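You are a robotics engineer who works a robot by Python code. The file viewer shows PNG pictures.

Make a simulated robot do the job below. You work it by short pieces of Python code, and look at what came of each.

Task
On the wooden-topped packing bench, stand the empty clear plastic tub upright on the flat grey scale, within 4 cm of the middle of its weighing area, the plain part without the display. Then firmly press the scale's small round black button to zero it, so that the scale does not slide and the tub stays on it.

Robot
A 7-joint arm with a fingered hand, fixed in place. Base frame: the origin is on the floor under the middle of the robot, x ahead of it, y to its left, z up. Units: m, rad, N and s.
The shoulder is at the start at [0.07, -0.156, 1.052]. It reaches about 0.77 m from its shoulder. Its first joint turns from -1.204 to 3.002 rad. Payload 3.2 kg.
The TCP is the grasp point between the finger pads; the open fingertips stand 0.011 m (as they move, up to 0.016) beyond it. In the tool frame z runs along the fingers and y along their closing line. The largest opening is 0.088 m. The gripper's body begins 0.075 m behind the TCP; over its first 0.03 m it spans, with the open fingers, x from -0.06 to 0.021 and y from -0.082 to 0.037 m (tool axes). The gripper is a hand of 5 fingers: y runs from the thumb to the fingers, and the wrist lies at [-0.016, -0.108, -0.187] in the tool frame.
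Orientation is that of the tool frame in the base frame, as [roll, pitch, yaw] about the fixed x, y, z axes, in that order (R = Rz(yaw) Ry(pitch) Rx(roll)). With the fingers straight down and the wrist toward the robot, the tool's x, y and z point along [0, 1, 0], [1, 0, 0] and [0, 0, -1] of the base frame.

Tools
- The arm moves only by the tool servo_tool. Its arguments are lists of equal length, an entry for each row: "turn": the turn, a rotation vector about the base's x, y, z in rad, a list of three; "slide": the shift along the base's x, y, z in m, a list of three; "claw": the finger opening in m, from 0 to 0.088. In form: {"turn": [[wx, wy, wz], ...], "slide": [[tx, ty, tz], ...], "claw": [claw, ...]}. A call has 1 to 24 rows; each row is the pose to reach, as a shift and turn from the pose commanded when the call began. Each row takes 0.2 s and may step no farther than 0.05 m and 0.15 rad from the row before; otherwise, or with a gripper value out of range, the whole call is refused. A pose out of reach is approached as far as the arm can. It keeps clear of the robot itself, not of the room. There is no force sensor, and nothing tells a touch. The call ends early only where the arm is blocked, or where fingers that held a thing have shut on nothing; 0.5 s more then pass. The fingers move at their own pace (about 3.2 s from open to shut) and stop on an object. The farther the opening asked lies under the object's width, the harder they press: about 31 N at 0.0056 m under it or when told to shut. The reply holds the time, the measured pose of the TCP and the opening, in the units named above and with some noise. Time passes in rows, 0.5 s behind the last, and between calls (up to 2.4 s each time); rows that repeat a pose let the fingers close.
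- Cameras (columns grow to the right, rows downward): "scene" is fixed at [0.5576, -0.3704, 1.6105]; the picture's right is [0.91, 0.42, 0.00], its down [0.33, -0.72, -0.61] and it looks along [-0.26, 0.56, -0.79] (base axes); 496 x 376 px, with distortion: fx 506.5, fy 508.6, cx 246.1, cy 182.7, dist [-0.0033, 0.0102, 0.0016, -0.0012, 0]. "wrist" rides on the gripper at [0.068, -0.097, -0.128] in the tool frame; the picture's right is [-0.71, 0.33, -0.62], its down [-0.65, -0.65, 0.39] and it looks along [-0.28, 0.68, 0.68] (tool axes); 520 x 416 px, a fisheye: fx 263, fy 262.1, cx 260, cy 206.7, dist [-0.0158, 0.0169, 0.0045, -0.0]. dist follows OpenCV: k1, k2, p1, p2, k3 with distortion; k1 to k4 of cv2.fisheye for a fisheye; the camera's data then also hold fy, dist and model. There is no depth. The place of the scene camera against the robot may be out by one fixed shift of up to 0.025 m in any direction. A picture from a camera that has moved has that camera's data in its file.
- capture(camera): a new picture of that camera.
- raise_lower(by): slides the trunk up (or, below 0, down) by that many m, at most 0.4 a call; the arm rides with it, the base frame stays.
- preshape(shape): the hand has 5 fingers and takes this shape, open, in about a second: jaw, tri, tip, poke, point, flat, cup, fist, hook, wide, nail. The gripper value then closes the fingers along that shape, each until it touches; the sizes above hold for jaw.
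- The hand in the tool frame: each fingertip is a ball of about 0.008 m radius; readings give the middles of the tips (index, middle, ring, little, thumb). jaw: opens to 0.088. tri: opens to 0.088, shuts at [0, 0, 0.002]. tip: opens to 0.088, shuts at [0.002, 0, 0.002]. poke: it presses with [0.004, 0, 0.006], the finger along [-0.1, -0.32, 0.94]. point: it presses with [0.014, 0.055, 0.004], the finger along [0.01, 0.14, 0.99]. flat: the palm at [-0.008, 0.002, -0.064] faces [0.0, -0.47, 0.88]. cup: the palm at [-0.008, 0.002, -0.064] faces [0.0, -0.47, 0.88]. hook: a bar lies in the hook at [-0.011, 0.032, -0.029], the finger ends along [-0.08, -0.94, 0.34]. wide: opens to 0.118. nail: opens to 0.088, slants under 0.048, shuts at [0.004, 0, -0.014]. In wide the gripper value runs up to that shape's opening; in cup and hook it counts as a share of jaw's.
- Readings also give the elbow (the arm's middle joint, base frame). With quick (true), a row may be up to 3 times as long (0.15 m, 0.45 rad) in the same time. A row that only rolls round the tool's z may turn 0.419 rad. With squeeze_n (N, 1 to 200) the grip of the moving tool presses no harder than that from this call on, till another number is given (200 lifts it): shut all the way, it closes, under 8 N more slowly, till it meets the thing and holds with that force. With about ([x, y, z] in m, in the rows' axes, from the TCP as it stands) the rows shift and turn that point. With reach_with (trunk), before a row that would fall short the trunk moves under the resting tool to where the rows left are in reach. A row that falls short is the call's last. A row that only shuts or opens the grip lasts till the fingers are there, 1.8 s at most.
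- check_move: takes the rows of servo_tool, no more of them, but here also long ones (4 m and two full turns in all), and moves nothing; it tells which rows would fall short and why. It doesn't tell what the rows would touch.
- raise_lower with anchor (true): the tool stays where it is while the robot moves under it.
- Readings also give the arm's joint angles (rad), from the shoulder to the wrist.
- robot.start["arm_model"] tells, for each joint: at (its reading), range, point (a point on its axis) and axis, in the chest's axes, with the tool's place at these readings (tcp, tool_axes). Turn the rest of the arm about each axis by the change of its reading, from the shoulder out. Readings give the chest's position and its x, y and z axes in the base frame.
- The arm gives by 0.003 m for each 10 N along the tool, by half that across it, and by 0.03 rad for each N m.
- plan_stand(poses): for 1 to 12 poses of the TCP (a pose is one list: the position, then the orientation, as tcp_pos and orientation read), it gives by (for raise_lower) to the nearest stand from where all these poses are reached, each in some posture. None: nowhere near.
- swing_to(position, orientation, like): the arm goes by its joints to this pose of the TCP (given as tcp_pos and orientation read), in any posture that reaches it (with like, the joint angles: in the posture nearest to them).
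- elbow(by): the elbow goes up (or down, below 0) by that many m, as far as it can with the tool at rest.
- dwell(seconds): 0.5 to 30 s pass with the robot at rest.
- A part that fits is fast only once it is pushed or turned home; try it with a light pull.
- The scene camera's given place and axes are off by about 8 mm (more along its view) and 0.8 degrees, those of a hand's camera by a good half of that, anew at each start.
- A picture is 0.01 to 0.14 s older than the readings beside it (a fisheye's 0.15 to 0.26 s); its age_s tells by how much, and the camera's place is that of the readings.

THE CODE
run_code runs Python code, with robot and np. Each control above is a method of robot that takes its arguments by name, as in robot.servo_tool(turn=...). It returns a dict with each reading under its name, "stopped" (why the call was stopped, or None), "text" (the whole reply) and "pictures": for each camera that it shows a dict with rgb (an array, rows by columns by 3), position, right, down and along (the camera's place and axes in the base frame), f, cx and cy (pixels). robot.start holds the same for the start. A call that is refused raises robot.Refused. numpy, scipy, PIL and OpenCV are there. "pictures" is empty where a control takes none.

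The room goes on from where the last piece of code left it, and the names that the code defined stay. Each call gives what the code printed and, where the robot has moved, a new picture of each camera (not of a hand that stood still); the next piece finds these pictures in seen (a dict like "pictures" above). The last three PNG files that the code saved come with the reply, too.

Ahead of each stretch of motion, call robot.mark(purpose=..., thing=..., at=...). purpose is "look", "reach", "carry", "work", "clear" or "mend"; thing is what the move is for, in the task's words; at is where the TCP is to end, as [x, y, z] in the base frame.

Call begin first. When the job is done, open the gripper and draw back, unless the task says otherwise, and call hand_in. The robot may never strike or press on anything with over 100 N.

Request:
begin()

```text
The code runs in /workdir/runs/start0.
t: 0.0
tcp_pos: [0.261, 0.2049, 1.0978]
orientation: [-3.14, -0.003, 1.571]
opening: 0.0881
shape: jaw
fingertips: [[0.0091, 0.0508, -0.0011], [-0.0098, 0.052, 0.0029], [-0.0282, 0.0512, -0.0011], [-0.0461, 0.0466, -0.0205], [-0.0003, -0.0533, 0.0021]]
joint angles: [2.96, -0.061, 1.449, 1.607, -0.826, -1.414, 1.562]
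elbow: [0.1179, -0.1136, 1.2933]
trunk travel left (down, up): [-0.677, 0.163]
chest position: [0.0007, -0.0009, 1.0521]
chest axes: [[1.0, 0.0, 0.0001], [0.0, 1.0, 0.0001], [-0.0001, -0.0001, 1.0]]
at 0 s; pictures: scene, wrist
```

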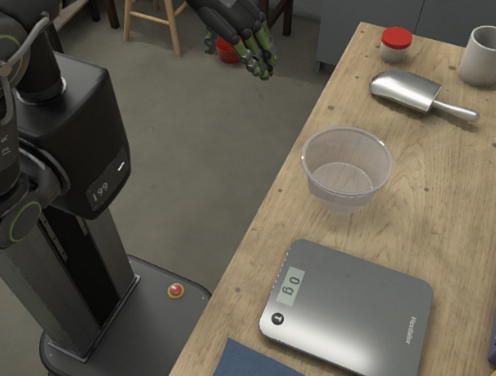

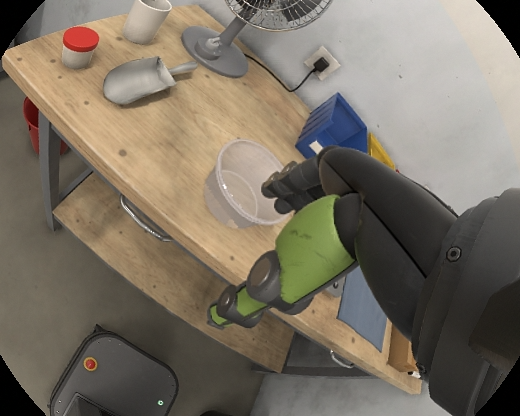

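```python
from PIL import Image
import cv2, json
s=robot.start
for k,v in s.items():
    if k not in('pictures',): print(k, v)
for c,p in s['pictures'].items():
    print(c,{k:v for k,v in p.items() if k!='rgb'})
    im=Image.fromarray(np.array(p['rgb'],dtype=np.uint8))
    im.resize((im.width*3,im.height*3),Image.LANCZOS).save(f'{c}0.png')
```

```text
stopped None
text t: 0.0
tcp_pos: [0.261, 0.2049, 1.0978]
orientation: [-3.14, -0.003, 1.571]
opening: 0.0881
shape: jaw
fingertips: [[0.0091, 0.0508, -0.0011], [-0.0098, 0.052, 0.0029], [-0.0282, 0.0512, -0.0011], [-0.0461, 0.0466, -0.0205], [-0.0003, -0.0533, 0.0021]]
joint angles: [2.96, -0.061, 1.449, 1.607, -0.826, -1.414, 1.562]
elbow: [0.1179, -0.1136, 1.2933]
trunk travel left (down, up): [-0.677, 0.163]
chest position: [0.0007, -0.0009, 1.0521]
chest axes: [[1.0, 0.0, 0.0001], [0.0, 1.0, 0.0001], [-0.0001, -0.0001, 1.0]]
t 0.0
tcp_pos [0.261, 0.2049, 1.0978]
orientation [-3.14, -0.003, 1.571]
opening 0.0881
shape jaw
fingertips [[0.0091, 0.0508, -0.0011], [-0.0098, 0.052, 0.0029], [-0.0282, 0.0512, -0.0011], [-0.0461, 0.0466, -0.0205], [-0.0003, -0.0533, 0.0021]]
joint angles [2.96, -0.061, 1.449, 1.607, -0.826, -1.414, 1.562]
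elbow [0.1179, -0.1136, 1.2933]
trunk travel left (down, up) [-0.677, 0.163]
chest position [0.0007, -0.0009, 1.0521]
chest axes [[1.0, 0.0, 0.0001], [0.0, 1.0, 0.0001], [-0.0001, -0.0001, 1.0]]
arm_model {'at': [2.96043, -0.06039, 1.44915, 1.60832, -0.82537, -1.41459, 1.56155], 'range': [[-1.15192, 2.96706], [-0.40143, 2.56563], [-2.56563, 2.56563], [0.03491, 2.51327], [-2.86234, 2.86234], [-2.00713, 2.00713], [-3.00197, 3.00197]], 'point': [[0.0701, -0.09, 0.0003], [0.0701, -0.1556, 0.0003], [0.0835, -0.1511, 0.0735], [0.1179, -0.1128, 0.242], [0.1329, -0.0144, 0.2581], [0.1539, 0.1888, 0.2339], [0.187, 0.1888, 0.19]], 'axis': [[0.0, -1.0, 0.0001], [0.9836, 0.0, -0.1803], [0.18, 0.0604, 0.9818], [-0.9777, 0.1212, 0.1718], [0.1018, 0.9878, -0.1176], [0.7983, -0.0106, 0.6022], [0.6022, 0.0005, -0.7983]], 'slides': [False, False, False, False, False, False, False], 'tcp': [0.2617, 0.2051, 0.0472], 'tool_axes': [[0.0008, 1.0, 0.0012], [1.0, -0.0008, 0.0005], [0.0005, 0.0012, -1.0]]}
scene {'position': array([ 0.5576, -0.3704,  1.6105]), 'right': array([0.9085, 0.4178, 0.    ]), 'down': array([ 0.3294, -0.7164, -0.615 ]), 'along': array([-0.2569,  0.5588, -0.7885]), 'f': 506.5, 'cx': 246.1, 'cy': 182.7, 'fy': 508.6, 'dist': array([-0.0033,  0.0102,  0.0016, -0.0012,  0.    ]), 'model': 'radial', 'age_s': 0.101}
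wrist {'position': array([0.1628, 0.2732, 1.225 ]), 'right': array([ 0.3303, -0.7085,  0.6236]), 'down': array([-0.6531, -0.6486, -0.3908]), 'along': array([ 0.6813, -0.2782, -0.677 ]), 'f': 263.0, 'cx': 260.0, 'cy': 206.7, 'fy': 262.1, 'dist': array([-0.0158,  0.0169,  0.0045, -0.    ]), 'model': 'fisheye', 'age_s': 0.196}
at 0 s; pictures: scene0.png, wrist0.png
```

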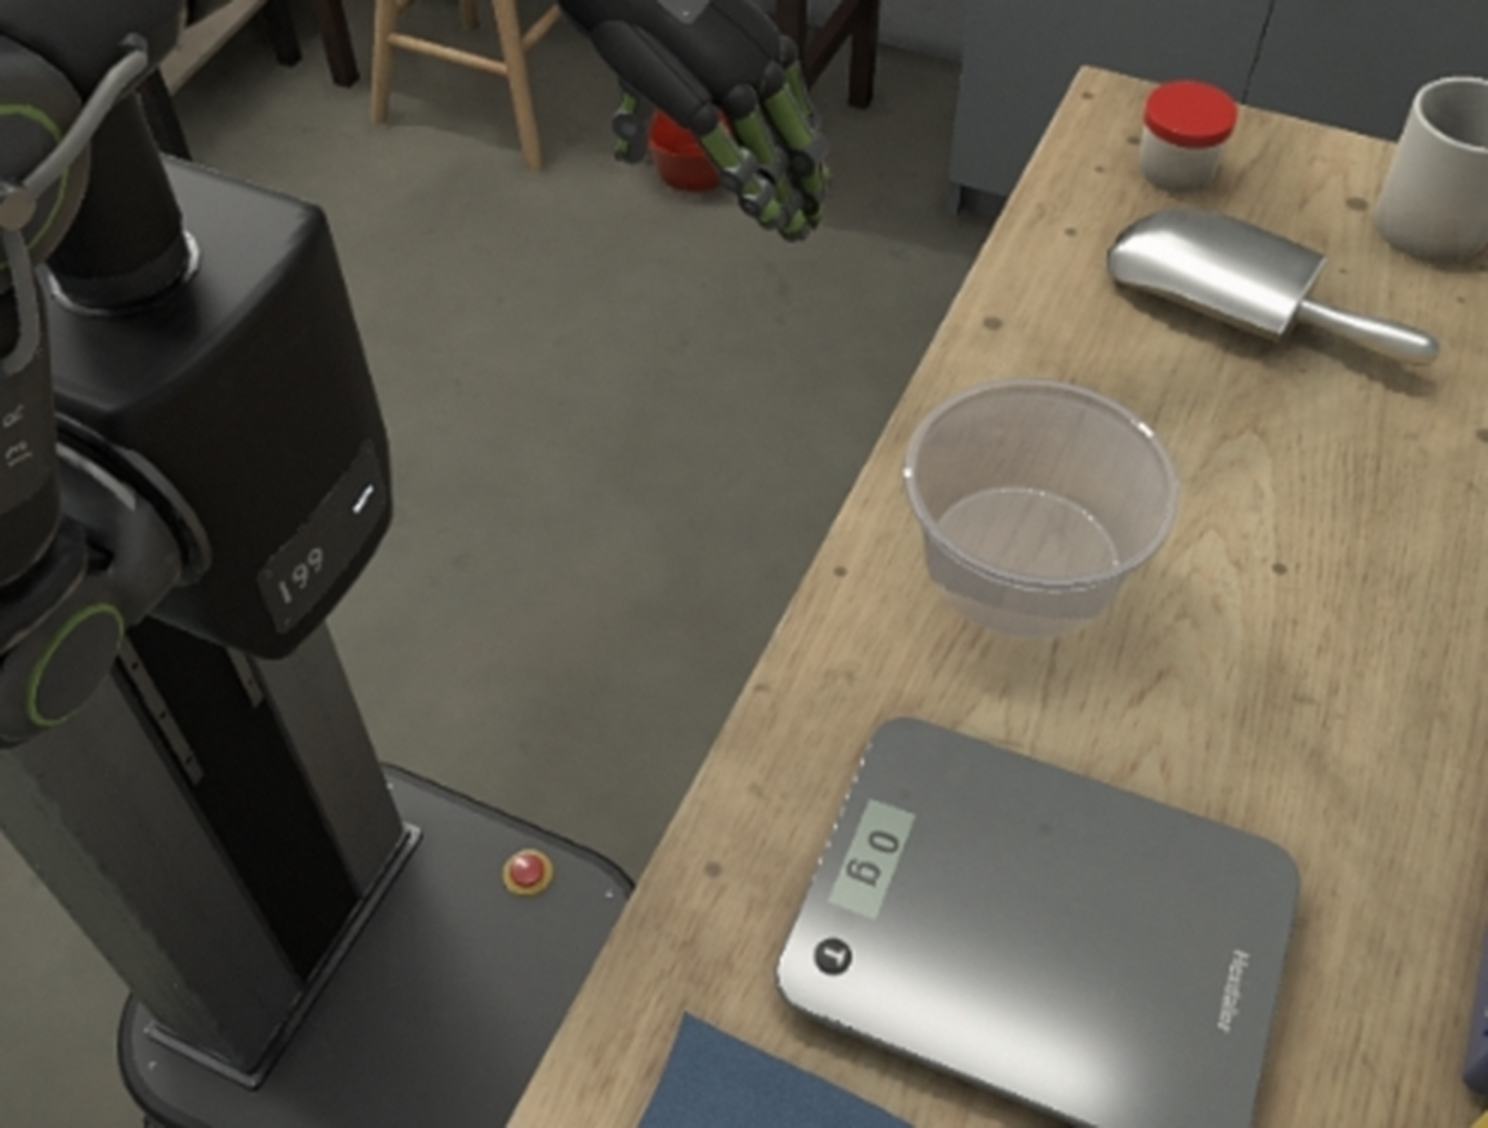

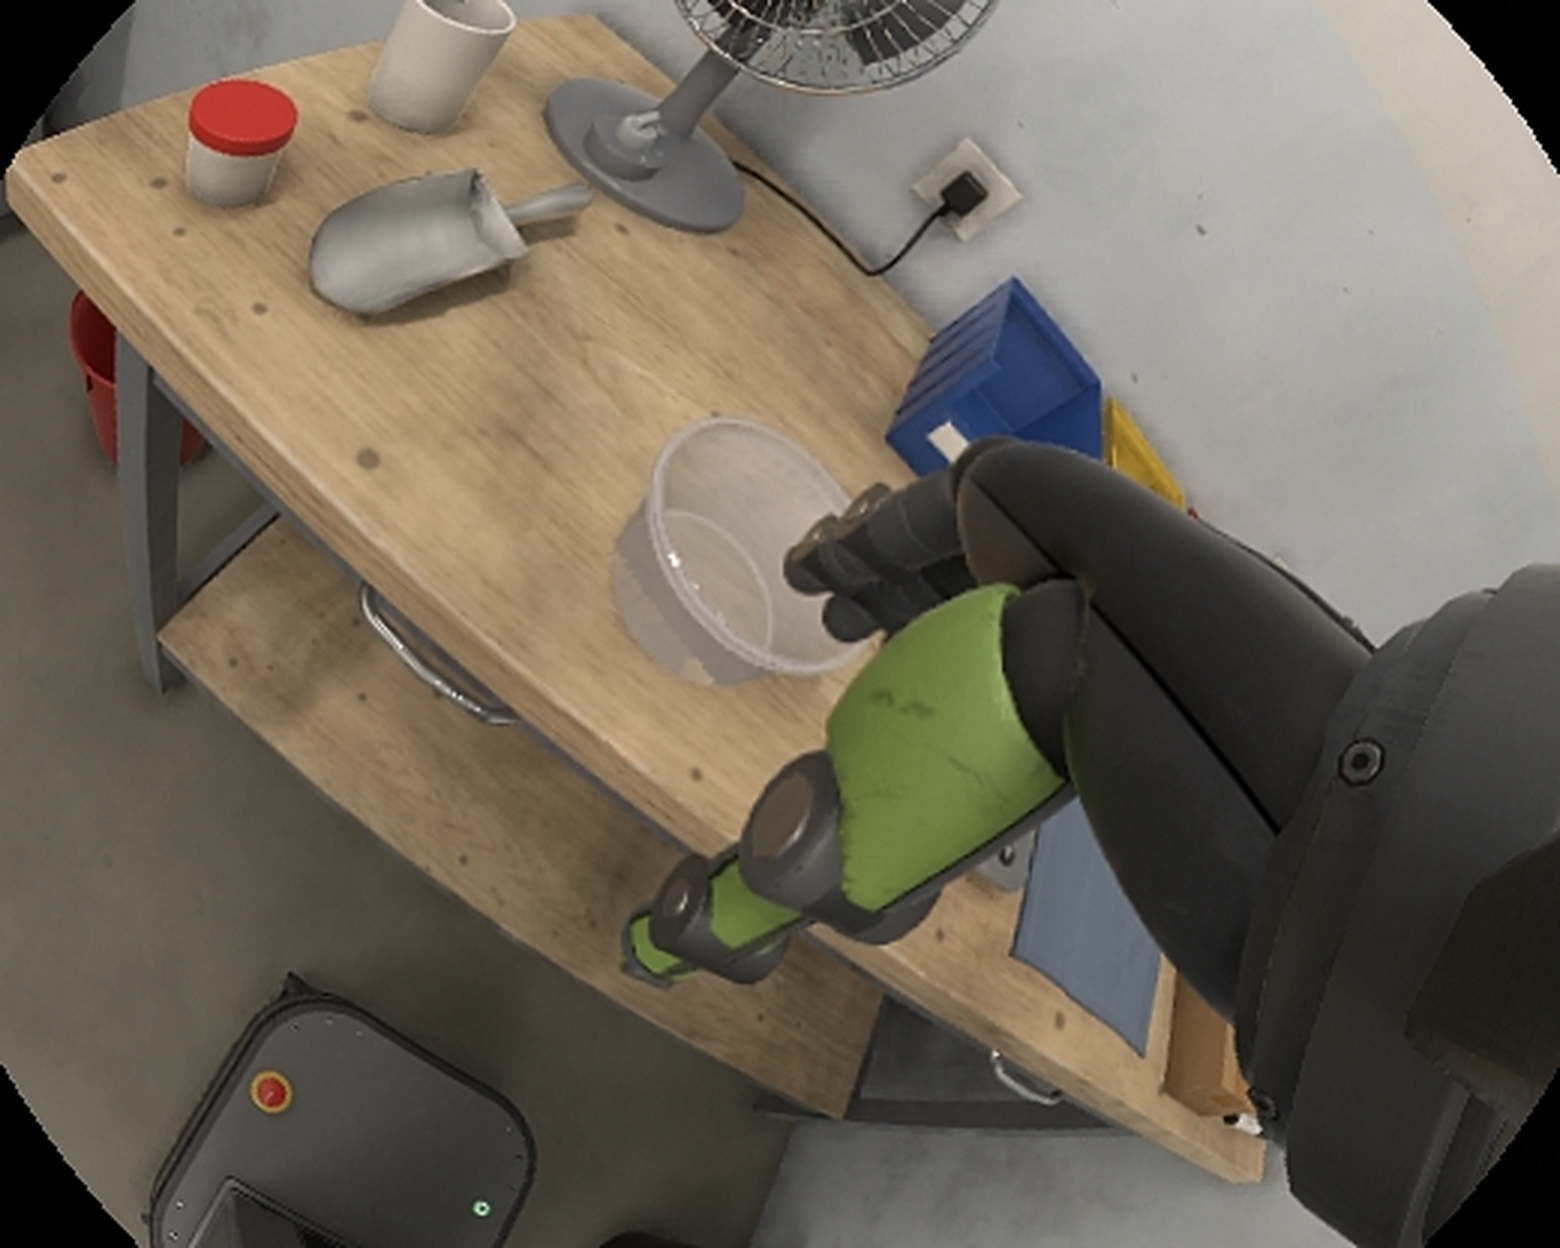

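```python
from scipy.spatial.transform import Rotation as Rot
from scipy.optimize import least_squares
def Kof(p): return np.array([[p['f'],0,p['cx']],[0,p['fy'],p['cy']],[0,0,1.]])
def Rof(p):
    M=np.array([p['right'],p['down'],p['along']]).T
    u,_,vt=np.linalg.svd(M); return u@vt
def ray(p,uv):
    uv=np.array(uv,float).reshape(-1,1,2)
    if p['model']=='fisheye': n=cv2.fisheye.undistortPoints(uv,Kof(p),np.array(p['dist'],float))
    else: n=cv2.undistortPoints(uv,Kof(p),np.array(p['dist'],float))
    n=n.reshape(-1,2); d=np.c_[n,np.ones(len(n))]@Rof(p).T
    return d/np.linalg.norm(d,axis=1)[:,None]
def proj(p,X):
    X=np.array(X,float).reshape(-1,3); c=(X-p['position'])@Rof(p)
    if p['model']=='fisheye':
        r=np.hypot(c[:,0],c[:,1]); th=np.arctan2(r,c[:,2]); k=p['dist']
        td=th*(1+k[0]*th**2+k[1]*th**4+k[2]*th**6+k[3]*th**8)
        return np.c_[p['f']*td*c[:,0]/r+p['cx'],p['fy']*td*c[:,1]/r+p['cy']]
    return cv2.projectPoints(c,np.zeros(3),np.zeros(3),Kof(p),np.array(p['dist'],float))[0].reshape(-1,2)
def onz(p,uv,z):
    d=ray(p,uv); t=(z-p['position'][2])/d[:,2]; return p['position']+d*t[:,None]
def tri(obs):
    A=np.zeros((3,3));b=np.zeros(3)
    for p,uv in obs:
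        d=ray(p,uv)[0];M=np.eye(3)-np.outer(d,d);A+=M;b+=M@p['position']
    X=np.linalg.solve(A,b)
    return X,[float(np.linalg.norm(np.cross(X-p['position'],ray(p,uv)[0]))) for p,uv in obs]
def u3(a): return (np.array(a,float)+0.5)/3-0.5
np.set_printoptions(precision=4,suppress=True)
S0=s['pictures']['scene'];W0=s['pictures']['wrist']
pairs=[((992,323),(368,459)),((840,571),(696,774)),((1070,232),(259,308)),((1099,169),(179,232)),((1087,95),(58,177)),((1133,140),(158,183)),((1357,204),(357,116)),((1279,568),(715,413)),((713,869),(940,934)),((833,956),(1007,856)),((527,868),(270,1092))]
for a,b in pairs:
    print(a,b,*tri([(S0,u3(a)),(W0,u3(b))]))
Rt=Rot.from_euler('xyz',s['orientation']).as_matrix()
tips=np.array(s['tcp_pos'])+np.array(s['fingertips'])@Rt.T
print(proj(S0,tips)*3+1, proj(W0,tips)*3+1)
r=robot.capture(camera='scene'); print(r.keys(), r['text'])
```

```text
(992, 323) (368, 459) [0.3946 0.3812 0.8887] [0.007352836591180138, 0.007352836591180289]
(840, 571) (696, 774) [0.3791 0.1435 0.8913] [0.007573676141961431, 0.00757367614196134]
(1070, 232) (259, 308) [0.4163 0.4968 0.8863] [0.0062381954832596235, 0.006238195483259434]
(1099, 169) (179, 232) [0.4153 0.5773 0.8844] [0.005886661496027061, 0.005886661496026946]
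(1087, 95) (58, 177) [0.3808 0.6667 0.8822] [0.004843355891638207, 0.004843355891638143]
(1133, 140) (158, 183) [0.4294 0.6234 0.8839] [0.005279833166786544, 0.005279833166786742]
(1357, 204) (357, 116) [0.5994 0.6154 0.8866] [0.005296668431090959, 0.005296668431091024]
(1279, 568) (715, 413) [0.6178 0.2551 0.8893] [0.0064849037295766155, 0.006484903729576896]
(713, 869) (940, 934) [ 0.3922 -0.0586  0.89  ] [0.006541771128412796, 0.0065417711284127805]
(833, 956) (1007, 856) [ 0.4676 -0.0855  0.909 ] [0.008298072671001057, 0.008298072671001045]
(527, 868) (270, 1092) [0.0717 0.1595 0.2179] [0.008073790501872182, 0.00807379050187224]
[[779.0531 193.7577]
 [766.3132 222.1048]
 [750.2531 237.2163]
 [726.9601 226.0605]
 [594.7903 156.2515]] [[ 829.3414  583.9689]
 [ 868.852   633.7487]
 [ 922.785   673.0979]
 [1014.7831  701.2131]
 [ 689.6502  969.8134]]
dict_keys(['stopped', 'text', 'taken', 'pictures']) taken
at 0 s; pictures: none, as the robot has not moved
```

```python
def avg(cam,n=6):
    ps=[robot.capture(camera=cam)['pictures'][cam] for i in range(n)]
    p=dict(ps[-1]); p['rgb']=np.mean([np.array(q['rgb'],float) for q in ps],axis=0)
    for k in('position','right','down','along'): p[k]=np.mean([q[k] for q in ps],axis=0)
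    return p
S0=avg('scene');W0=avg('wrist')
print(W0['position'],W0['along'])
def crop(p,box,k,name,pts=None,gam=1.0,lines=None,grid=True):
    x0,y0,x1,y1=box
    a=np.clip(np.array(p['rgb'],float)/255,0,1)**gam*255
    im=cv2.resize(a[y0:y1,x0:x1].astype(np.float32),None,fx=k,fy=k,interpolation=cv2.INTER_CUBIC)
    im=np.ascontiguousarray(np.clip(im,0,255).astype(np.uint8))
    f=lambda q:(int(round((q[0]-x0+.5)*k-.5)),int(round((q[1]-y0+.5)*k-.5)))
    if grid:
        for x in range((x0+9)//10*10,x1,10):
            X=f((x,0))[0];cv2.line(im,(X,0),(X,8),(255,255,0),1);cv2.putText(im,str(x),(X-12,20),0,0.4,(255,255,0),1)
        for y in range((y0+9)//10*10,y1,10):
            Y=f((0,y))[1];cv2.line(im,(0,Y),(8,Y),(255,255,0),1);cv2.putText(im,str(y),(10,Y+4),0,0.4,(255,255,0),1)
    if pts is not None:
        for q in pts: cv2.drawMarker(im,f(q),(255,0,0),cv2.MARKER_CROSS,10,1)
    if lines is not None:
        for L in lines:
            for q in L: cv2.circle(im,f(q),1,(0,255,255),-1)
    Image.fromarray(im).save(name)
crop(S0,(180,0,300,100),10,'a.png',proj(S0,tips),0.6)
crop(W0,(190,140,350,345),6,'b.png',proj(W0,tips),0.6)
crop(S0,(285,110,410,225),9,'c.png')
```

```text
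[0.1628 0.2732 1.225 ] [ 0.6813 -0.2782 -0.677 ]
at 0 s; pictures: a.png, b.png, c.png
```

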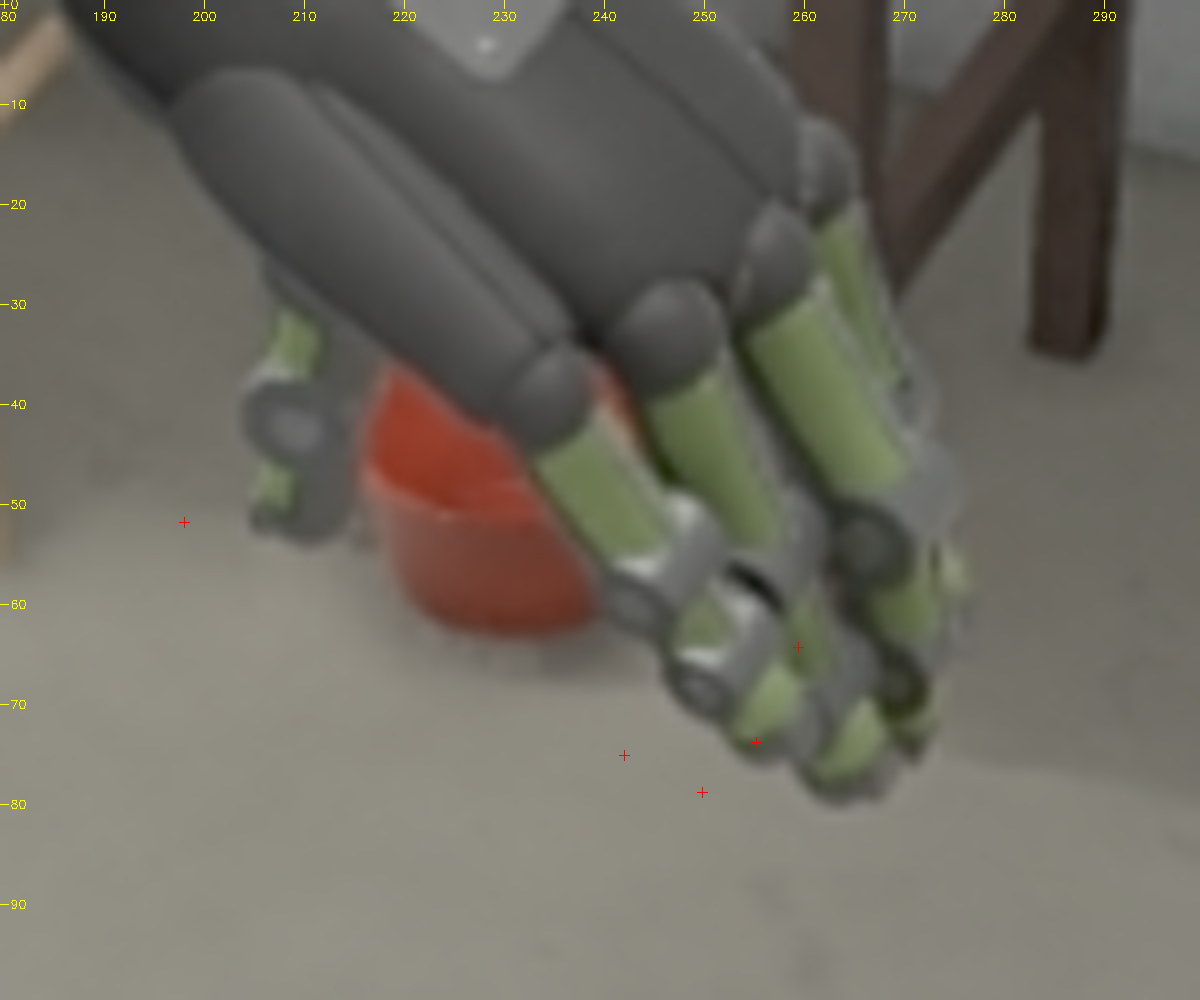

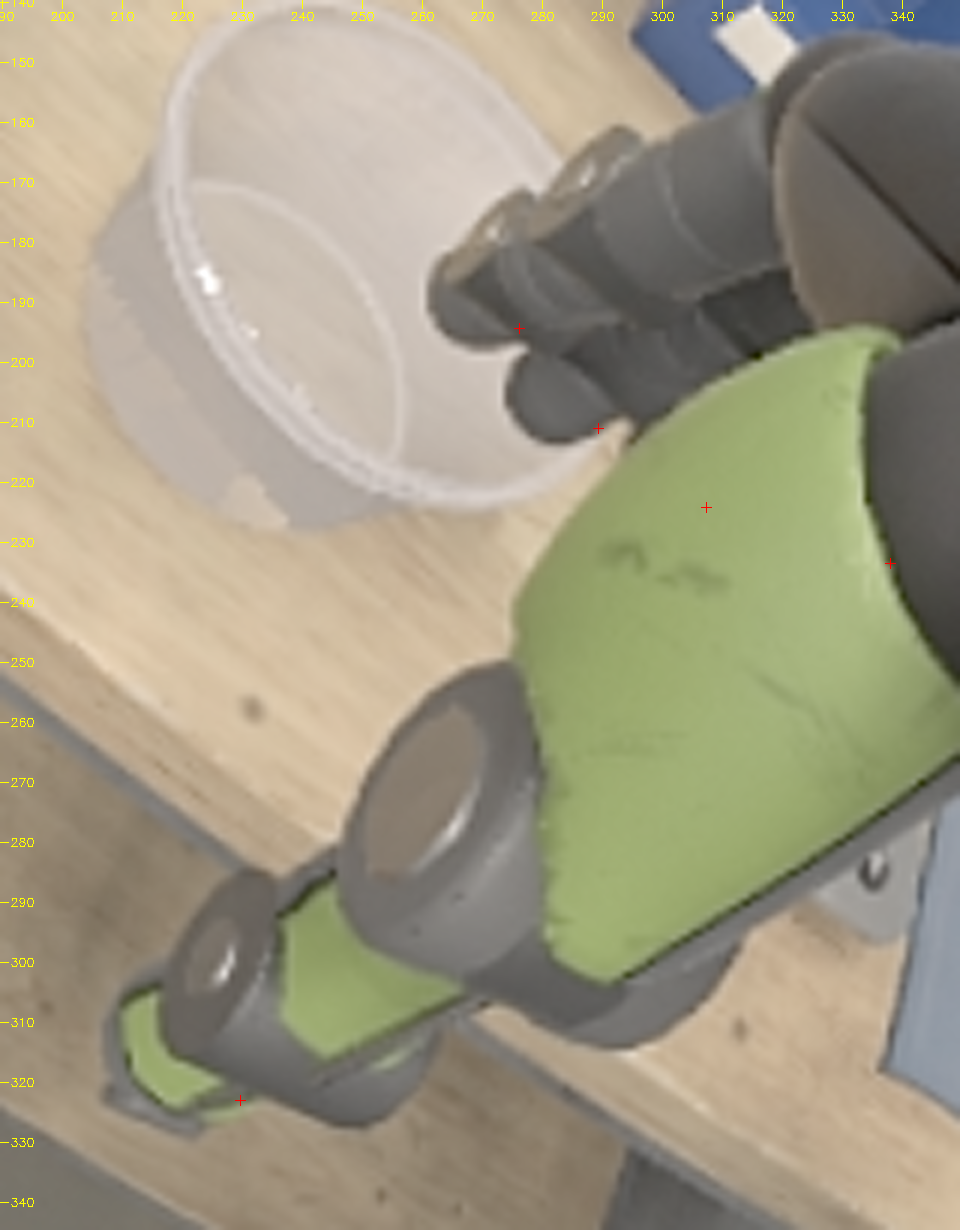

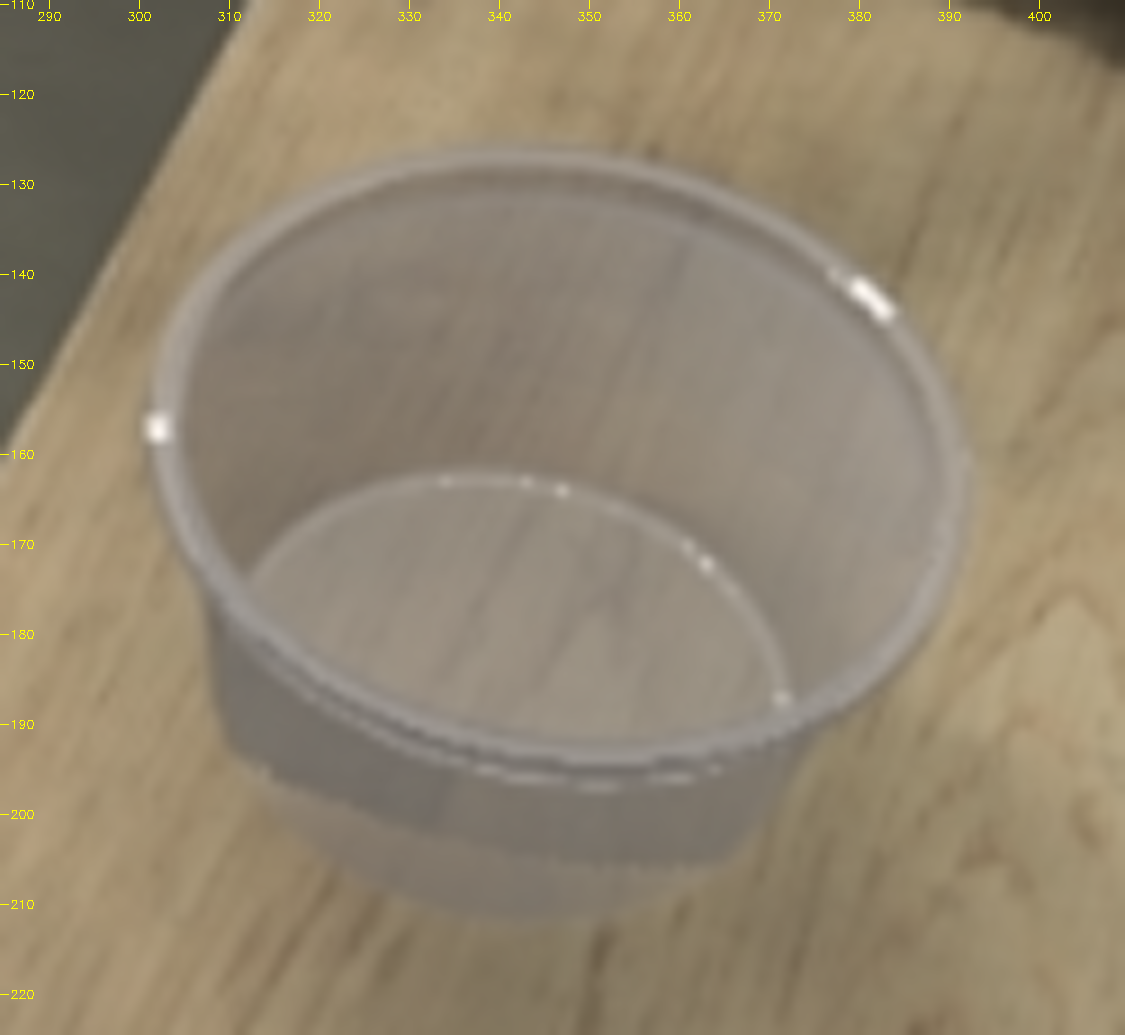

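```python
def refine(p,uv,r=3):
    g=np.array(p['rgb'],float)[...,:2].mean(2); uv=np.array(uv,float)
    x0,y0=np.round(uv).astype(int)
    Y,X=np.mgrid[y0-r:y0+r+1,x0-r:x0+r+1]; G=g[Y,X]
    f=lambda a:(a[0]+a[5]*(X-x0)+a[6]*(Y-y0)-a[1]*np.exp(-((X-a[2])**2+(Y-a[3])**2)/(2*a[4]**2))-G).ravel()
    a=least_squares(f,[np.median(G),30,uv[0],uv[1],1.3,0,0]).x
    return a[2:4]
knots=[{'S0':refine(S0,u3(a),4),'W0':refine(W0,u3(b),4)} for a,b in pairs[:9]]
for k,(a,b) in zip(knots,pairs): print(k['S0']-u3(a),k['W0']-u3(b))
free=[{'S0':u3(a),'W0':u3(b)} for a,b in pairs[9:]]
pics={'S0':S0,'W0':W0}
known=[('S0',tips[4],(210.5,49),1.2),('S0',tips[3],(255.5,71),1.2),('S0',tips[2],(263.5,75),1.2),('S0',tips[1],(268,70.5),1.5),
       ('W0',tips[0],(270,189),1.5),('W0',tips[1],(282.5,205),1.5),('W0',tips[4],(219.5,315.5),2.5)]
circ={'rim':{'S0':[(302.5,157),(304,147),(310,138.5),(320,131.5),(330,128),(342,126.8),(355,128.3),(368,133.3),(381.5,142.8),(388,152),(390.7,163),(388.5,175),(381,184.5),(370,190.3),(352,193.3),(335,190.5),(320,184),(310,176),(305,167.5)],
 'W0':[(218,170),(219,158),(224,148.5),(233,142.5),(244,140.7),(256,143.5),(268,151.5),(278,163),(221,185),(228,198),(238,210),(250,218.5),(265,222.5),(278,220),(287,214.5)]},
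 'base':{'S0':[(313,173.5),(320,167),(328,164),(338,162.6),(347,164),(355,167),(363,172.2),(369,179.5),(371.5,187)],
 'W0':[(223,170),(232,171.7),(242,178),(250,187.5),(255,198),(256.7,207),(255.5,215)]}}
def corr(p,a):
    q=dict(p); R=Rof(p); q['position']=p['position']+R@a[:3]
    R2=R@Rot.from_rotvec(a[3:6]).as_matrix(); q['right'],q['down'],q['along']=R2.T; return q
def circpts(c,n=360):
    t=np.linspace(0,2*np.pi,n,endpoint=False); return np.c_[c[0]+c[3]*np.cos(t),c[1]+c[3]*np.sin(t),np.full(n,c[2])]
def curved(P,uv):
    out=[]
    for q in np.array(uv,float):
        i=np.argmin(((P-q)**2).sum(1)); t=P[(i+1)%len(P)]-P[i-1]; t/=np.linalg.norm(t); d=q-P[i]; out.append(t[0]*d[1]-t[1]*d[0])
    return np.array(out)
def bundle():
    nk,nf=len(knots),len(free)
    def unpack(x):
        return x[:6],x[6:12],x[12],x[13:19],x[19:19+2*nk].reshape(-1,2),x[19+2*nk:].reshape(-1,3)
    def res(x):
        aS,aW,zt,tb,K,F=unpack(x)
        C={n:corr(p,aS if n[0]=='S' else aW) for n,p in pics.items()}
        r=[aS[:3]/0.014,aS[3:]/0.010,aW[:3]/0.004,aW[3:]/0.006]
        for k,xy in zip(knots,K):
            for n,uv in k.items(): r.append((proj(C[n],[*xy,zt])[0]-uv)/0.3)
        for k,X in zip(free,F):
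            for n,uv in k.items(): r.append((proj(C[n],X)[0]-uv)/0.5)
        for n,X,uv,sg in known: r.append((proj(C[n],X)[0]-uv)/sg)
        for n,uv in circ['rim'].items(): r.append(curved(proj(C[n],circpts(tb[:4])),uv)/0.6)
        for n,uv in circ['base'].items(): r.append(curved(proj(C[n],circpts([tb[0],tb[1],tb[4],tb[5]])),uv)/0.6)
        return np.concatenate(r)
    K0=[onz(pics[list(k)[0]],k[list(k)[0]],0.888)[0,:2] for k in knots]
    F0=[tri([(pics[n],uv) for n,uv in k.items()])[0] for k in free]
    x0=np.r_[np.zeros(12),0.888,0.47,0.19,0.96,0.075,0.89,0.055,np.ravel(K0),np.ravel(F0)]
    o=least_squares(res,x0,x_scale=0.01)
    sd=np.sqrt(np.diag(np.linalg.inv(o.jac.T@o.jac)))
    print('cost',o.cost,len(o.fun),'max',np.abs(o.fun).max())
    for n,a,b in zip('aS aW zt tub K F'.split(),unpack(o.x),unpack(sd)):
        if n!='K': print(n,a,'+-',b)
    return unpack(o.x)
aS,aW,zt,tb,KK,FF=bundle()
crop(S0,(245,225,445,376),7,'a.png')
```

```text
[0.1825 0.0499] [10.8155  2.6968]
[-0.0643  0.0744] [-0.0611  0.0722]
[ 0.1889 -0.0473] [-0.0631  0.1093]
[ 0.1294 -0.0516] [ 0.0967 -0.228 ]
[-0.1596  0.0061] [-0.0211  0.2487]
[ 0.276  -0.1289] [ 0.2113 -0.0844]
[-0.5111 -0.1646] [-0.0115  0.0951]
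[0.0385 0.1099] [-0.0522  0.2692]
[-0.0098  0.1653] [-0.1496  0.2551]
cost 177.6586620381916 120 max 12.703932666855783
aS [-0.0144  0.0035  0.0156  0.0014 -0.0076 -0.0025] +- [0.0034 0.0028 0.0082 0.0027 0.0037 0.004 ]
aW [ 0.0031  0.0027 -0.003  -0.0056  0.0104 -0.0085] +- [0.0009 0.001  0.002  0.0035 0.003  0.0034]
zt 0.9007823968970982 +- 0.0023780817157879443
tub [0.4592 0.184  0.9722 0.0712 0.9016 0.0531] +- [0.0021 0.0012 0.0017 0.0008 0.0027 0.0011]
F [[ 0.4556 -0.0924  0.9203]
 [ 0.0664  0.1425  0.2467]] +- [[0.0025 0.0034 0.0025]
 [0.0033 0.0027 0.0108]]
at 0 s; pictures: a.png
```

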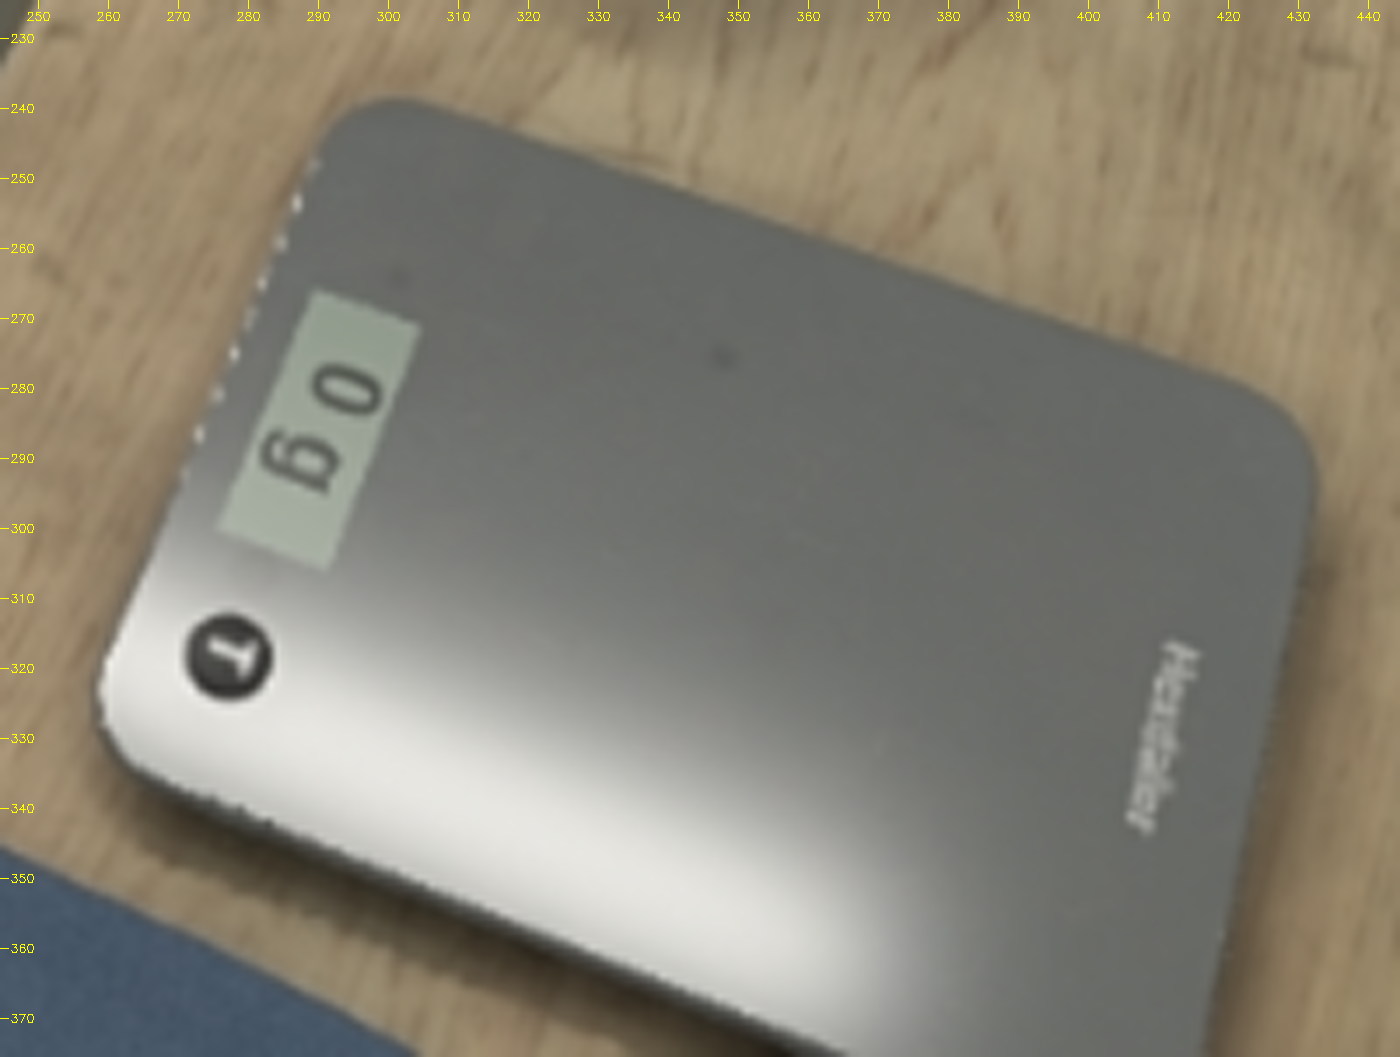

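```python
knots[0]['W0']=refine(W0,u3(pairs[0][1]),7); print(knots[0]['W0']-u3(pairs[0][1]))
aS,aW,zt,tb,KK,FF=bundle()
SC=corr(S0,aS)
zs=FF[0][2]-0.001
for n,uv in dict(far=[(310,240.3),(360,257.8),(415,277)],right=[(431,305),(424,338),(417,372)],left=[(288,250),(275,282),(262,313)],near=[(275,339),(320,357),(362,374)],disp=[(289.5,265.8),(304.7,271),(291.3,306.2),(275.5,300.2)],button=[(277.2,318.4),(271,318.4),(283.5,318.4)]).items():
    print(n,onz(SC,uv,zs))
```

```text
[-0.1434 -0.1805]
cost 30.813270257275974 120 max 2.161274023586752
aS [-0.0163  0.0072  0.0118  0.0055 -0.0055  0.0032] +- [0.0035 0.0028 0.0083 0.0026 0.0037 0.004 ]
aW [ 0.0047  0.0032 -0.0025 -0.0054  0.0016 -0.0055] +- [0.0009 0.001  0.002  0.0035 0.003  0.0034]
zt 0.8962014097501646 +- 0.0024295681810595697
tub [0.4599 0.1848 0.97   0.0716 0.8979 0.054 ] +- [0.0022 0.0012 0.0017 0.0008 0.0028 0.0011]
F [[ 0.455  -0.0926  0.9158]
 [ 0.0616  0.1476  0.2402]] +- [[0.0025 0.0034 0.0026]
 [0.0034 0.0027 0.0109]]
far [[0.4526 0.0482 0.9148]
 [0.5332 0.0507 0.9148]
 [0.6174 0.0534 0.9148]]
right [[ 0.6486  0.0187  0.9148]
 [ 0.6501 -0.0339  0.9148]
 [ 0.6518 -0.0836  0.9148]]
left [[ 0.4277  0.0176  0.9148]
 [ 0.4304 -0.0411  0.9148]
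 [ 0.4323 -0.0936  0.9148]]
near [[ 0.4638 -0.1207  0.9148]
 [ 0.5285 -0.1183  0.9148]
 [ 0.5865 -0.1164  0.9148]]
disp [[ 0.44   -0.007   0.9148]
 [ 0.4641 -0.0057  0.9148]
 [ 0.4665 -0.0666  0.9148]
 [ 0.4423 -0.0675  0.9148]]
button [[ 0.4551 -0.092   0.9148]
 [ 0.4471 -0.0957  0.9148]
 [ 0.4632 -0.0883  0.9148]]
at 0 s; pictures: none, as the robot has not moved
```

```python
R0=np.array([[0,1,0],[1,0,0],[0,0,-1.]]).T
def Rtool(tilt=0,yaw=0): # tilt>0: fingers point forward
    return Rot.from_euler('z',yaw).as_matrix()@Rot.from_euler('y',-tilt).as_matrix()@R0
cmdP=np.array(s['tcp_pos']); cmdR=Rot.from_euler('xyz',s['orientation']).as_matrix()
def rows(poses,claws):
    return dict(turn=[Rot.from_matrix(R@cmdR.T).as_rotvec().tolist() for P,R in poses],slide=[(np.array(P)-cmdP).tolist() for P,R in poses],claw=[float(c) for c in claws])
def pose6(P,R): return list(map(float,P))+Rot.from_matrix(R).as_euler('xyz').tolist()
for yg,yp in [(0,0),(0.4,0.2),(0.6,0.4),(0.8,0.8)]:
    def G(c,y,z): return np.array([c[0]-0.065*np.cos(y),c[1]-0.065*np.sin(y),z])
    Rg=Rtool(0.2,yg);Rp=Rtool(0.2,yp)
    ps=[(G(tb,yg,1.01),Rg),(G(tb,yg,0.95),Rg),(G(tb,yg,1.01),Rg),(G((0.565,-0.033),yp,1.01),Rp),(G((0.565,-0.033),yp,0.97),Rp),(G((0.565,-0.033),yp,1.03),Rp),([0.455,-0.092,0.98],Rtool(0.2,yp)),([0.455,-0.092,0.915],Rtool(0.2,yp))]
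    print(yg,yp,robot.check_move(**rows(ps,[0.04]*len(ps)))['text'])
```

```text
0 0 every row is in reach
fingertips at the last pose, as now bent (base frame): [[0.504, -0.083, 0.927], [0.507, -0.102, 0.924], [0.505, -0.12, 0.928], [0.498, -0.138, 0.945], [0.404, -0.092, 0.904]]
0.4 0.2 every row is in reach
fingertips at the last pose, as now bent (base frame): [[0.502, -0.073, 0.927], [0.508, -0.091, 0.924], [0.51, -0.109, 0.928], [0.506, -0.129, 0.945], [0.405, -0.102, 0.904]]
0.6 0.4 every row is in reach
fingertips at the last pose, as now bent (base frame): [[0.497, -0.065, 0.927], [0.507, -0.081, 0.924], [0.512, -0.098, 0.928], [0.512, -0.118, 0.945], [0.408, -0.112, 0.904]]
0.8 0.8 every row is in reach
fingertips at the last pose, as now bent (base frame): [[0.483, -0.051, 0.927], [0.499, -0.062, 0.924], [0.51, -0.076, 0.928], [0.518, -0.094, 0.945], [0.42, -0.129, 0.904]]
at 0 s; pictures: scene, wrist
```

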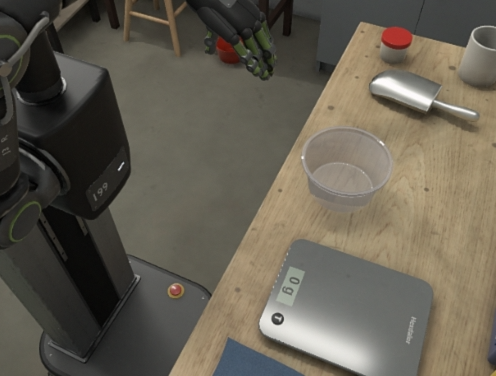

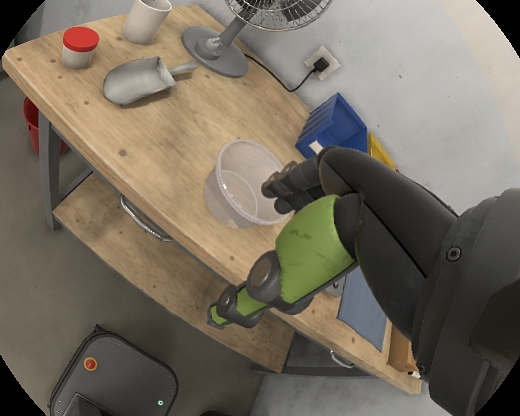

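```python
from scipy.spatial.transform import Slerp
from scipy.interpolate import CubicSpline
cmdC=0.088
def bez(ctrl,t):
    c=np.array(ctrl,float)
    while len(c)>1: c=c[:-1]*(1-t)+c[1:]*t
    return c[0]
def go(P,R=None,claw=None,n=8,via=(),dry=False,**kw):
    global cmdP,cmdR,cmdC,last
    R=cmdR if R is None else R; claw=cmdC if claw is None else claw
    ctrl=[cmdP,*via,P]; T=np.linspace(0,1,300); B=np.array([bez(ctrl,t) for t in T])
    L=np.r_[0,np.cumsum(np.linalg.norm(np.diff(B,axis=0),axis=1))]
    u=np.arange(1,n+1)/n; e=u*u*(3-2*u)
    sl=Slerp([0,1],Rot.from_matrix([cmdR,R]))
    ps=[(bez(ctrl,np.interp(k*L[-1],L,T)) if L[-1]>1e-9 else np.array(P),sl(min(k,1)).as_matrix()) for k in e]
    rw=rows(ps,[cmdC+(claw-cmdC)*k for k in u])
    if dry:
        print(np.array([p for p,_ in ps])); print(robot.check_move(**rw)['text']); return
    last=robot.servo_tool(**rw,**kw)
    print(last['stopped'],last['text'])
    if last['stopped']:
        cmdP=np.array(last['tcp_pos']);cmdR=Rot.from_euler('xyz',last['orientation']).as_matrix()
    else: cmdP=np.array(P,float);cmdR=R
    cmdC=claw
    return last
def tipsof(r): return np.array(r['tcp_pos'])+np.array(r['fingertips'])@Rot.from_euler('xyz',r['orientation']).as_matrix().T
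Rg=Rtool(0.22); Pg=np.array([0.3945,0.185,0.950]); Ppre=Pg-0.058*Rg[:,2]
robot.mark(purpose='reach',thing='empty clear plastic tub',at=Pg.tolist())
r=robot.preshape(shape='tri'); print(r['text'])
r1=go(Ppre,Rg,0.045,n=9,via=[Ppre-0.06*Rg[:,2]])
```

```text
t: 0.9
tcp_pos: [0.261, 0.2048, 1.0979]
orientation: [-3.14, -0.003, 1.569]
opening: 0.0882
shape: tri
fingertips: [[0.0098, 0.05, -0.0003], [-0.0098, 0.052, 0.0029], [-0.0282, -0.0059, -0.0441], [-0.042, -0.007, -0.0481], [-0.0003, -0.0533, 0.0021]]
joint angles: [2.96, -0.061, 1.449, 1.607, -0.826, -1.415, 1.562]
elbow: [0.1179, -0.1136, 1.2933]
trunk travel left (down, up): [-0.677, 0.163]
chest position: [0.0007, -0.0009, 1.0521]
chest axes: [[1.0, 0.0, 0.0001], [0.0, 1.0, 0.0001], [-0.0001, -0.0001, 1.0]]
None t: 3.2
tcp_pos: [0.3816, 0.1858, 1.0066]
orientation: [2.924, 0.003, 1.571]
opening: 0.0417
shape: tri
fingertips: [[0.0088, 0.0291, 0.0024], [-0.0101, 0.0285, 0.0026], [-0.0273, -0.0048, -0.0465], [-0.042, -0.0074, -0.053], [-0.0004, -0.027, 0.0021]]
joint angles: [2.648, -0.056, 1.286, 1.831, -1.431, -1.236, 1.831]
elbow: [0.1942, -0.1173, 1.2658]
joints allow a turn about the tool's z of: [0.349, -2.967]
trunk travel left (down, up): [-0.677, 0.163]
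chest position: [0.001, -0.0008, 1.0518]
chest axes: [[1.0, 0.0, -0.0002], [0.0, 1.0, 0.0], [0.0002, 0.0, 1.0]]
at 3 s; pictures: scene, wrist
```

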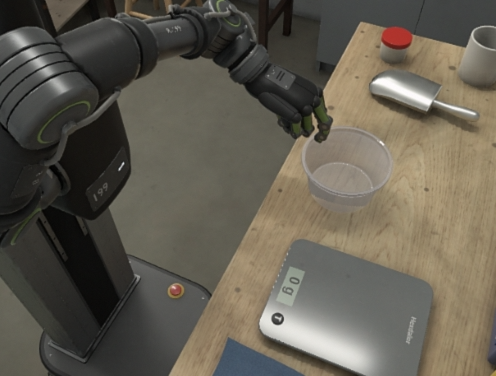

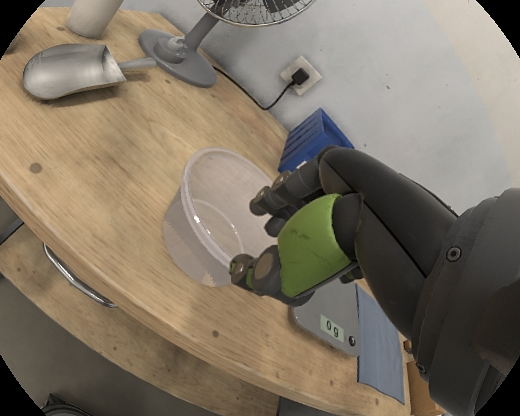

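```python
S1=avg('scene');W1=avg('wrist'); print(W1['position'])
WC=corr(W1,aW)
t1=tipsof(r1)
crop(S1,(240,50,400,200),7,'a.png',proj(SC,t1),0.55,[proj(SC,circpts(tb[:4],90))])
crop(WC,(155,135,300,300),7,'b.png',proj(WC,t1),1,[proj(WC,circpts(tb[:4],60)),proj(WC,circpts([tb[0],tb[1],tb[4],tb[5]],60))])
dispS=[(289.5,265.8),(304.7,271),(291.3,306.2),(275.5,300.2)]
crop(WC,(280,280,380,380),10,'c.png',proj(WC,np.r_[[FF[0]],onz(SC,dispS,zs),np.c_[KK,np.full(len(KK),zt)]]),1)
print(proj(WC,np.c_[KK,np.full(len(KK),zt)]))
```

```text
[0.2582 0.2537 1.1109]
[[ 36.2196 168.7962]
 [212.8948 332.6194]
 [ -3.6039  96.0789]
 [-31.7771  61.4455]
 [-80.7106  34.9044]
 [-34.8642  42.05  ]
 [ 60.1635  29.7427]
 [208.4162 157.3059]
 [328.8285 382.0529]]
at 3 s; pictures: a.png, b.png, c.png
```

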